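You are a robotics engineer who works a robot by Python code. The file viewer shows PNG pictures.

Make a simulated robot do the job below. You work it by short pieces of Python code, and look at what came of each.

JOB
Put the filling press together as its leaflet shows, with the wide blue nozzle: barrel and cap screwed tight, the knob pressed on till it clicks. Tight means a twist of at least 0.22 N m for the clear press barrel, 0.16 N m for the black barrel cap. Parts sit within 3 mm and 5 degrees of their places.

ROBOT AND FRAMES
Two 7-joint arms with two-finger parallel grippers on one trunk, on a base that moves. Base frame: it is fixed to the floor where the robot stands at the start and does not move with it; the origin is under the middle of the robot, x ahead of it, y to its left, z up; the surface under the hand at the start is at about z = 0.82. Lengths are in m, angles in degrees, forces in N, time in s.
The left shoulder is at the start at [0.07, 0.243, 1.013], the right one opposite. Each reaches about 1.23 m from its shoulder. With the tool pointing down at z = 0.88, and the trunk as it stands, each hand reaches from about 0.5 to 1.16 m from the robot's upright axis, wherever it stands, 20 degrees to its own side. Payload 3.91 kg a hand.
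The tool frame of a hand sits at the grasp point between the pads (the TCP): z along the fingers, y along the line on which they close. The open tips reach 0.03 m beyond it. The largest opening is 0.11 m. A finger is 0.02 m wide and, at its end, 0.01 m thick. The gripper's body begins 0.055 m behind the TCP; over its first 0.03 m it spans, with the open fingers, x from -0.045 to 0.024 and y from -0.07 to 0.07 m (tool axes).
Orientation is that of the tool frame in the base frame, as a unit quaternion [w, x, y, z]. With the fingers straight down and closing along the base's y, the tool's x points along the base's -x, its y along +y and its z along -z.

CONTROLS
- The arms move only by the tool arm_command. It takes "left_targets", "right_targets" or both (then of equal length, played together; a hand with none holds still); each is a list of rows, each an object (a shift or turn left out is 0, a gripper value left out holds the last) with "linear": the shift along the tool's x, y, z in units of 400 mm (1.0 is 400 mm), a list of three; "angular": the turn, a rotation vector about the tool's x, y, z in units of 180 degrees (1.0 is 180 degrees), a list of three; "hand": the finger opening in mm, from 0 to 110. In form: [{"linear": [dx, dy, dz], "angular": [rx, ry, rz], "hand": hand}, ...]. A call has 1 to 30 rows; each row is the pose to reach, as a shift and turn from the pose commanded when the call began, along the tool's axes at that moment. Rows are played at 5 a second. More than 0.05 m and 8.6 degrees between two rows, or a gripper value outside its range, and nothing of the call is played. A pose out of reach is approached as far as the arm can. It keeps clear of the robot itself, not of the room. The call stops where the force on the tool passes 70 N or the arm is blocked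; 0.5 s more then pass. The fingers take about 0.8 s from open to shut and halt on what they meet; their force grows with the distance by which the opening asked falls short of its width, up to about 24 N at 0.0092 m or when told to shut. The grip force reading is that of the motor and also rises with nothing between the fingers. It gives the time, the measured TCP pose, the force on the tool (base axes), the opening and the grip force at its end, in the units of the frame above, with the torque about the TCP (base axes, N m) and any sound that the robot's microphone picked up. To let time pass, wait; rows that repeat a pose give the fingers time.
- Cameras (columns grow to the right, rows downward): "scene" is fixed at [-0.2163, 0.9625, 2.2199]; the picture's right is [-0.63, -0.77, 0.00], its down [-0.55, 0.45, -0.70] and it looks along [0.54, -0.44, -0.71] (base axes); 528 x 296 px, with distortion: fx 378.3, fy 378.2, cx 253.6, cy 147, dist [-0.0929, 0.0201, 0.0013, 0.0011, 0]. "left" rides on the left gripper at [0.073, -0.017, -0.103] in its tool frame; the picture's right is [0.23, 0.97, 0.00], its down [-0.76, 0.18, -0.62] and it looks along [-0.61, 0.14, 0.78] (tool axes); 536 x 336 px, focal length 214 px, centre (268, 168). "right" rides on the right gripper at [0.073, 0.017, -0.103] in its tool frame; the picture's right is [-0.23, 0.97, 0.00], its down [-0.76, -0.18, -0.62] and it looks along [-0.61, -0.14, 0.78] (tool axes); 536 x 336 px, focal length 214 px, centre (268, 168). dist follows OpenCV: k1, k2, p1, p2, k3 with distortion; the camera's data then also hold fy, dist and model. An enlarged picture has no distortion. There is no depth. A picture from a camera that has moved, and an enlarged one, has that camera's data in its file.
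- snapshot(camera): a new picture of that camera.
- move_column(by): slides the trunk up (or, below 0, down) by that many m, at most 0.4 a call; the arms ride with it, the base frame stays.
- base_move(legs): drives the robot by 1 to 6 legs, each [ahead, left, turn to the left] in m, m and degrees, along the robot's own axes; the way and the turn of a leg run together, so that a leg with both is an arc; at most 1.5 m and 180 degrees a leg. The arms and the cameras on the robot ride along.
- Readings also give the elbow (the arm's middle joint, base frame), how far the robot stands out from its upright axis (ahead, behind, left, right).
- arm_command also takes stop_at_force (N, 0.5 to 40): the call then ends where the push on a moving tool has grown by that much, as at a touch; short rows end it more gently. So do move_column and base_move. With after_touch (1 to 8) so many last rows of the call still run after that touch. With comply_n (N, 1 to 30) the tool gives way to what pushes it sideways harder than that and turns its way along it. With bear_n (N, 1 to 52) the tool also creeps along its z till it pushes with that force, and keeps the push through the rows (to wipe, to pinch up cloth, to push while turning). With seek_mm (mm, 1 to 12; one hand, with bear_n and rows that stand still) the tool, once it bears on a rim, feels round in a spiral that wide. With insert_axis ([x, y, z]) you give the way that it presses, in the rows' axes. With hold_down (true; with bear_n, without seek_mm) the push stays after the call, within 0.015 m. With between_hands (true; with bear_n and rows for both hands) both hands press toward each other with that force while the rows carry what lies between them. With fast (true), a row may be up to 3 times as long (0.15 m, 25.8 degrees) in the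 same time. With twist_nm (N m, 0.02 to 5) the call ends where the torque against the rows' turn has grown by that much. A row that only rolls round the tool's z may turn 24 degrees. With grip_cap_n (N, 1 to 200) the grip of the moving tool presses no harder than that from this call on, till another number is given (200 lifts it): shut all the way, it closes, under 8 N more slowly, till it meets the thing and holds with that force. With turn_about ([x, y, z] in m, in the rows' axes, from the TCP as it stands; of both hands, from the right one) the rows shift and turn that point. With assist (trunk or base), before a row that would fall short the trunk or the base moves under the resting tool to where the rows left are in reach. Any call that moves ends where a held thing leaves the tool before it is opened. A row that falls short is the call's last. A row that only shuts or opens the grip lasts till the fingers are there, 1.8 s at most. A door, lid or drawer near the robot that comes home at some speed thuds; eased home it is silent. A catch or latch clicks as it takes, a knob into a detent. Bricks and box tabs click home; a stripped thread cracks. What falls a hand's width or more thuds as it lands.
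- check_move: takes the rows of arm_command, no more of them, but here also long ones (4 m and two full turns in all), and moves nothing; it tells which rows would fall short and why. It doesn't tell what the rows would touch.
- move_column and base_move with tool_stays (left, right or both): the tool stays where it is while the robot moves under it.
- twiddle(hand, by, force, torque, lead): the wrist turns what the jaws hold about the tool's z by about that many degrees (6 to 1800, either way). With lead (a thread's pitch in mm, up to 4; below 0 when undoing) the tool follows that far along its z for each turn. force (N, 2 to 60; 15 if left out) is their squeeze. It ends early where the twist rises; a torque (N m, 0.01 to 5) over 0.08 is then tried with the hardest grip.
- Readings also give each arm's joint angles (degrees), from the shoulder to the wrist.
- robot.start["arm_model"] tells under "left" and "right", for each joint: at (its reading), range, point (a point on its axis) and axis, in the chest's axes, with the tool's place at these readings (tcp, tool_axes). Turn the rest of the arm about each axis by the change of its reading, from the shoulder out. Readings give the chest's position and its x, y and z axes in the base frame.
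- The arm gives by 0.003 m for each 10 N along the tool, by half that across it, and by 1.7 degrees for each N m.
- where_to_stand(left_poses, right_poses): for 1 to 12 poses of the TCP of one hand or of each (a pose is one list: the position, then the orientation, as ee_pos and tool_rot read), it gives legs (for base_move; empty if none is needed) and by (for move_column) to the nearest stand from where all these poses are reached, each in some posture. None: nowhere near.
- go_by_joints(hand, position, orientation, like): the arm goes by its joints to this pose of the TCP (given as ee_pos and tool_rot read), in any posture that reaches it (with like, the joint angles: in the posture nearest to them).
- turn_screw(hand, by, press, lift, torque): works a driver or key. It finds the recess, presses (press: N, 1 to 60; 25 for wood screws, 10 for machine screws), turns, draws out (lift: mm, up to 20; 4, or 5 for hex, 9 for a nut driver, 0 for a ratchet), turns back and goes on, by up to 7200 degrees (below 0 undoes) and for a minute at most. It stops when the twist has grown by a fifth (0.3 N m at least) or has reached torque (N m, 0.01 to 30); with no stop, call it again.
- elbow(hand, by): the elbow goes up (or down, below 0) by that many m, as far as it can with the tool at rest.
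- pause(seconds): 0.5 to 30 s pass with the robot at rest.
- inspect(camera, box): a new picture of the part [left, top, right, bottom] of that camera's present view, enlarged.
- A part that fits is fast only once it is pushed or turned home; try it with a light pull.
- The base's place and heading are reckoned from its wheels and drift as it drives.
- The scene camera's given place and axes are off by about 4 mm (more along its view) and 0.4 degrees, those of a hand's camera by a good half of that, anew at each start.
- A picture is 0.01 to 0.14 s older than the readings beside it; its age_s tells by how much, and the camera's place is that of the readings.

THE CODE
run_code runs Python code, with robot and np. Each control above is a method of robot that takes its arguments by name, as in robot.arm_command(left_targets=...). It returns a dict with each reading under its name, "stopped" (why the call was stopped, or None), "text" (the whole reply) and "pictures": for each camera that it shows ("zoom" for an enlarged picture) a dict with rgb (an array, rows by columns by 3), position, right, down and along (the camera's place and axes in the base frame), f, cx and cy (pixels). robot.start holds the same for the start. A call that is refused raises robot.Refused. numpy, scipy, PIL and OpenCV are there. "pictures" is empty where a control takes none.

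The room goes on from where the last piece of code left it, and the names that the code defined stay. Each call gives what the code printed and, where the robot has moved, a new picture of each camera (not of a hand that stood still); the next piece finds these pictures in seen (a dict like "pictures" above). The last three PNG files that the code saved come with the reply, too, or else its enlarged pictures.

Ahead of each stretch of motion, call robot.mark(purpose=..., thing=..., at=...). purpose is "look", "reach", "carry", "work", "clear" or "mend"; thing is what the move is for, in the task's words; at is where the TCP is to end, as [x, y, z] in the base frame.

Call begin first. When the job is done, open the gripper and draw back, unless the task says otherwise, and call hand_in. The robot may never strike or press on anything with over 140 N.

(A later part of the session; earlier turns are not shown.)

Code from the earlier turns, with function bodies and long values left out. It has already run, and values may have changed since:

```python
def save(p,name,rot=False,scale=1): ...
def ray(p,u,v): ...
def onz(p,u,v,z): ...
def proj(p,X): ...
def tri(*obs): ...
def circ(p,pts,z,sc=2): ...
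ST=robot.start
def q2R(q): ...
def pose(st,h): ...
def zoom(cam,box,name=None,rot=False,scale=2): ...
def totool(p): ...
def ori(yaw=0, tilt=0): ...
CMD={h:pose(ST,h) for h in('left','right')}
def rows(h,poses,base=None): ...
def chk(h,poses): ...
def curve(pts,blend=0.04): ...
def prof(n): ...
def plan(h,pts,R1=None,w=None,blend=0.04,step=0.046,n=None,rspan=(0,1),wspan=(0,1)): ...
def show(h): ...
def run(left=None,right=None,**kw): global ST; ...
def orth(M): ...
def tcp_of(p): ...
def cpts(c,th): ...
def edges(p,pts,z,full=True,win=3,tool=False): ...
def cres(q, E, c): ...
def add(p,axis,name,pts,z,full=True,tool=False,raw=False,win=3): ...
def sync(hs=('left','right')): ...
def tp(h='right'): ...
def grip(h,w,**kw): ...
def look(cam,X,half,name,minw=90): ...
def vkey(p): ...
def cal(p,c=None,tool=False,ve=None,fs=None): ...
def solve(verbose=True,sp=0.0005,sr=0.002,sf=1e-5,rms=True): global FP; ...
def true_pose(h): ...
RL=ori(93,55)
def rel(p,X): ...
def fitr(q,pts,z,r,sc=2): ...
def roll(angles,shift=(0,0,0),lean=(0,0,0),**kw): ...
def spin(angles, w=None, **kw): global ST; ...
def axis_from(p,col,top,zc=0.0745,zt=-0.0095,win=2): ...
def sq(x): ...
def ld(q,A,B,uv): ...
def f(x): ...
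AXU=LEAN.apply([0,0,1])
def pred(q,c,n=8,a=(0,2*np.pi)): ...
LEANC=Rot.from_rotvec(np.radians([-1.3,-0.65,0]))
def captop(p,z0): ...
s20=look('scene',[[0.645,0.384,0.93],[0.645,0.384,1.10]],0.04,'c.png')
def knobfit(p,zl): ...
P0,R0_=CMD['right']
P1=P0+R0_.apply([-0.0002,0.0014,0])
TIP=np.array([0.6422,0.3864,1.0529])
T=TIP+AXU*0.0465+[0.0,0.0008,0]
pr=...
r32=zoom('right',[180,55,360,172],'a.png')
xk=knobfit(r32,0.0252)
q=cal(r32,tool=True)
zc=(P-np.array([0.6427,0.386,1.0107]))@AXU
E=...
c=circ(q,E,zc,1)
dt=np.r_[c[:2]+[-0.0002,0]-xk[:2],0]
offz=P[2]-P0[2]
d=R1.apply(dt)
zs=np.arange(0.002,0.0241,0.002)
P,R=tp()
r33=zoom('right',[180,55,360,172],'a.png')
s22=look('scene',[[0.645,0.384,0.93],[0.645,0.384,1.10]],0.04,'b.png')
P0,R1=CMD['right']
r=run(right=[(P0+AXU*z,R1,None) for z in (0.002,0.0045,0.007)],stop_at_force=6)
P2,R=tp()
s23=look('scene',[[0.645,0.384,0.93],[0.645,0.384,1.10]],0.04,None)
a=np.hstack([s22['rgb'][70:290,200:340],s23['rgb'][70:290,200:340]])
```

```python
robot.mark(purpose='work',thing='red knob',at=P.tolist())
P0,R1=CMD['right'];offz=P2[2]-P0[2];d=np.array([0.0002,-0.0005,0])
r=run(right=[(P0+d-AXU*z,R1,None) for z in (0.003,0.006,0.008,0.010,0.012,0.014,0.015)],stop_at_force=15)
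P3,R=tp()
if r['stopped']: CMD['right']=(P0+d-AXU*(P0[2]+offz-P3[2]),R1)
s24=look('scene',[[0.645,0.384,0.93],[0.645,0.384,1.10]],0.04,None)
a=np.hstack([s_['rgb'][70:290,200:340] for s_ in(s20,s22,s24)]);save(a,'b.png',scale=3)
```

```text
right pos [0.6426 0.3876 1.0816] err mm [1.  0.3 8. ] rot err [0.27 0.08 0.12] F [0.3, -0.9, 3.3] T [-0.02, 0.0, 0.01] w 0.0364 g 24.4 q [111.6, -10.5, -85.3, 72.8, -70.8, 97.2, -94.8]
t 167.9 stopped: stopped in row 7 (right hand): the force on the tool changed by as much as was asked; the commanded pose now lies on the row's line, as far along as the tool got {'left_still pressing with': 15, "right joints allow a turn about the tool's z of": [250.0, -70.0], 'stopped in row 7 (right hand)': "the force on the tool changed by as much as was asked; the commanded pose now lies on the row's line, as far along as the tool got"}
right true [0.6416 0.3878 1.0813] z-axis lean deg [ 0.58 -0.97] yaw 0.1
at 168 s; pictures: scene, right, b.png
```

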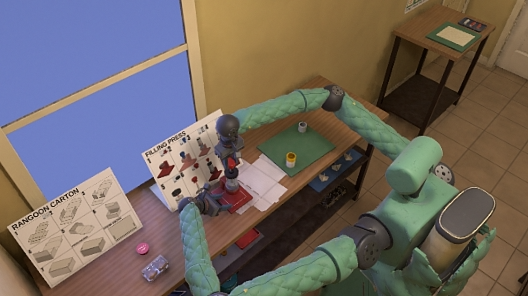

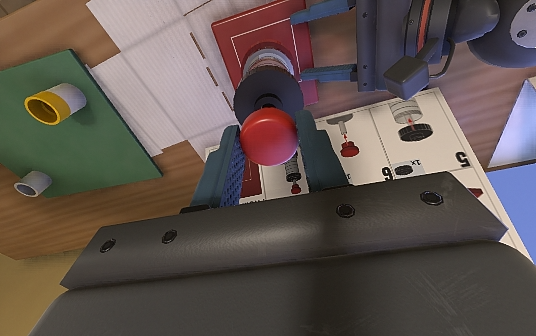

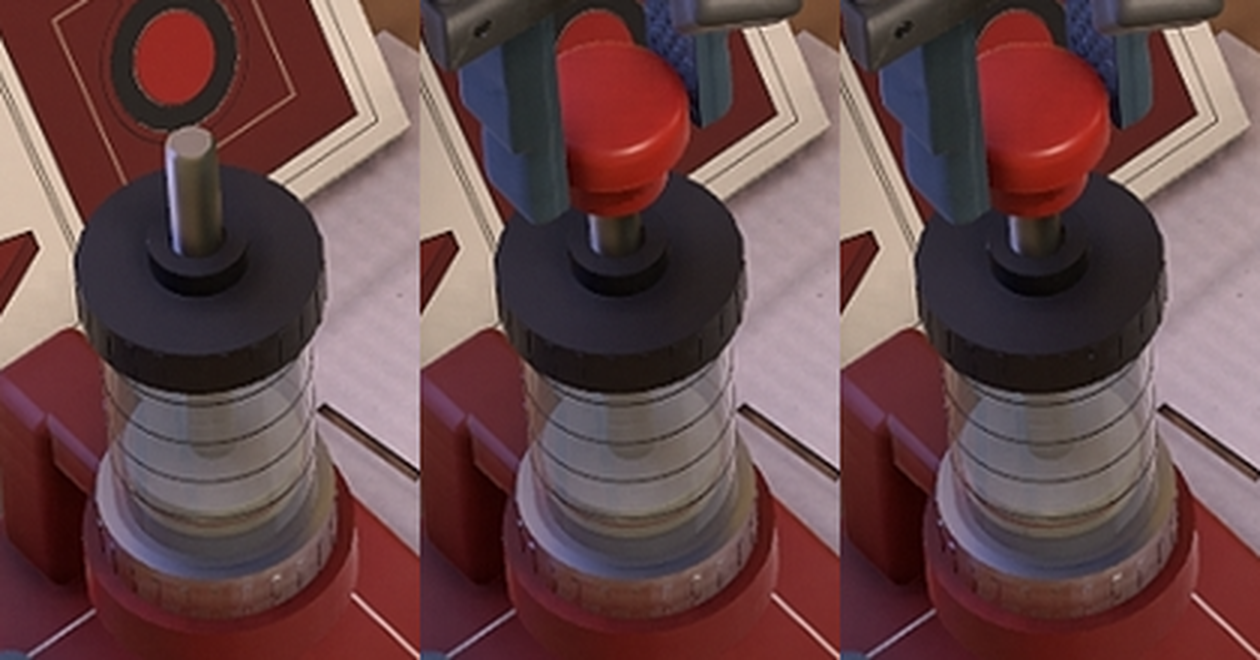

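```python
robot.mark(purpose='clear',thing='filling press',at=[0.64,0.23,1.16])
grip('right',70)
sync(('left',))
P0=CMD['right'][0];PL=CMD['left'][0]
pr=plan('right',[P0+AXU*0.08,[0.64,0.23,1.16]],ori(0),blend=0.04,step=0.035,rspan=(0.3,1))
pl=plan('left',[PL+[0,0.012,0.03],[0.62,0.555,1.01]],RL,n=len(pr),blend=0.02)
r=run(left=pl,right=pr)
s25=look('scene',[[0.645,0.384,0.83],[0.645,0.384,1.08]],0.05,'a.png')
r35=look('right',[[0.645,0.384,0.83],[0.645,0.384,1.07]],0.05,'b.png')
s26=zoom('scene',[130,100,350,224],'c.png')
```

```text
right pos [0.6424 0.3871 1.0811] err mm [ 0.8 -0.3  0.6] rot err [0.27 0.08 0.12] F [-0.2, -0.9, 0.5] T [0.03, -0.02, 0.0] w 0.0702 g 0.0 q [111.6, -10.5, -85.3, 72.9, -70.8, 97.2, -94.7]
t 168.6 stopped: None {'left_mean force': [-0.39, 0.59, 15.35], 'left_still pressing with': 15, 'right_mean force': [0.31, 0.15, 0.88], "right joints allow a turn about the tool's z of": [250.0, -70.0]}
left pos [0.6199 0.5531 1.0068] err mm [-0.1 -1.9 -3.2] rot err [0.6  0.18 0.12] F [0.2, 1.3, -0.3] T [0.0, -0.01, 0.0] w 0.06 g 0.2 q [-14.6, 93.4, 23.9, 102.1, 146.9, -81.4, 106.5]
right pos [0.6411 0.2288 1.1616] err mm [ 1.1 -1.2  1.6] rot err [ 0.11 -0.    0.11] F [0.2, -0.1, -0.4] T [-0.03, -0.02, 0.01] w 0.0702 g 0.1 q [113.9, 5.7, -80.5, 87.1, -66.6, 101.8, -94.2]
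t 171.5 stopped: None {"left joints allow a turn about the tool's z of": [270.0, -80.0], "right joints allow a turn about the tool's z of": [310.0, -80.0]}
at 172 s; pictures: scene, right, left, a.png, b.png, c.png
```

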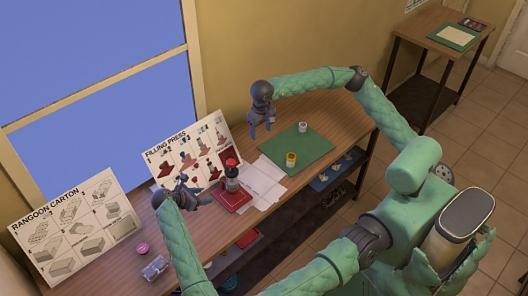

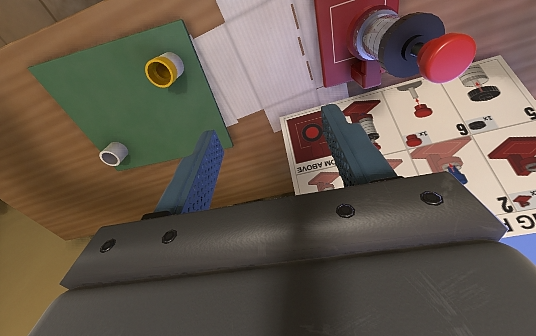

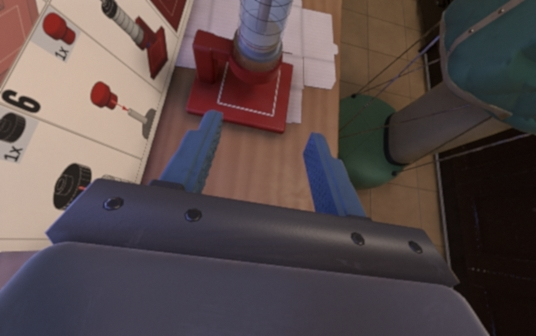

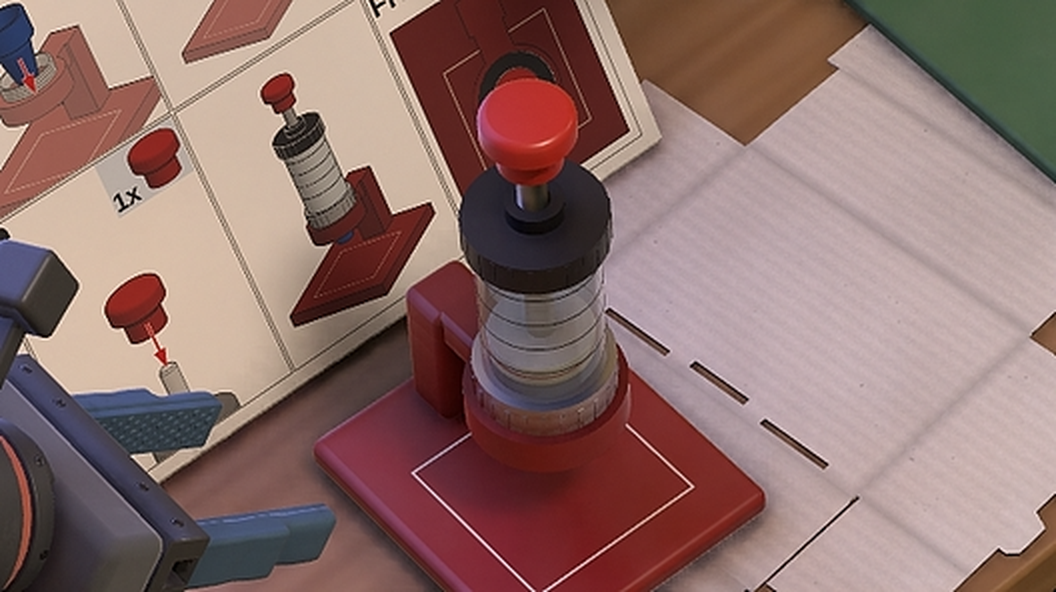

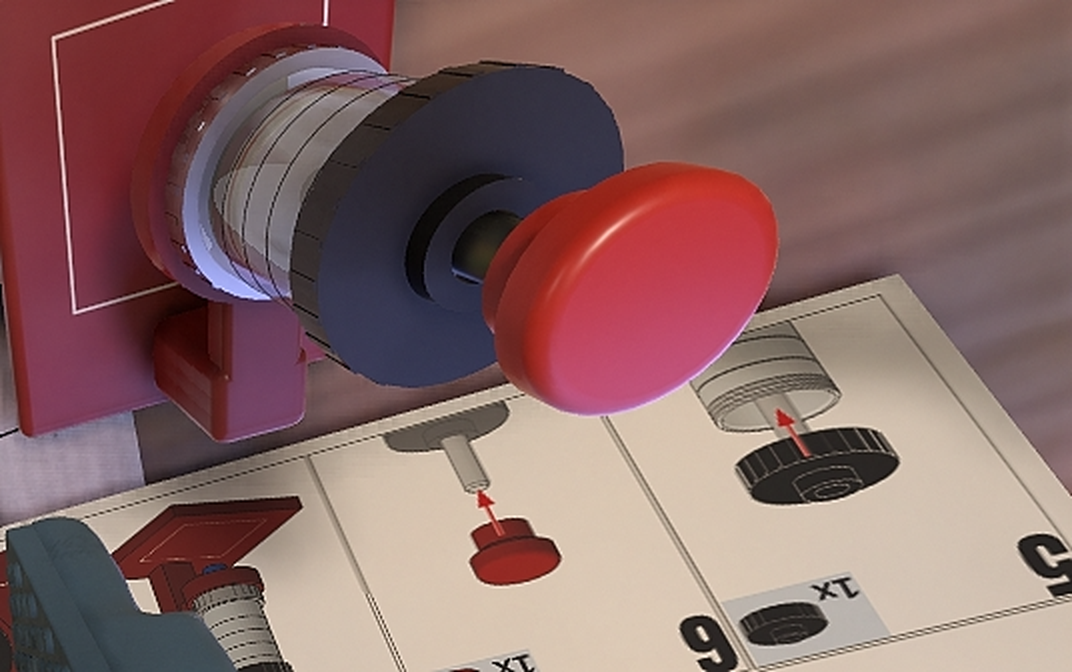

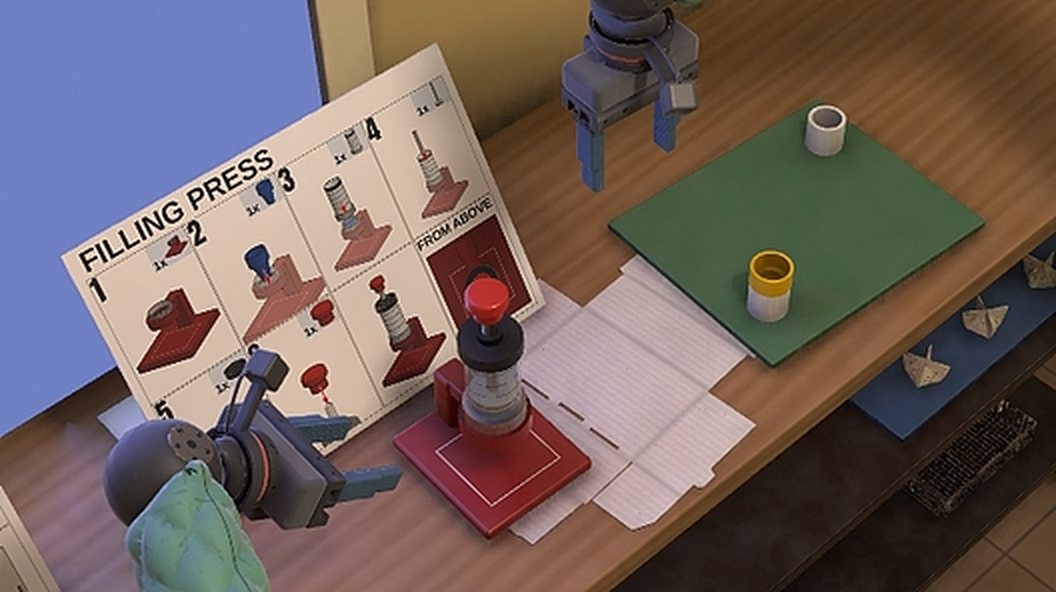

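Request:
hand_in()

```text
Handed in.
```

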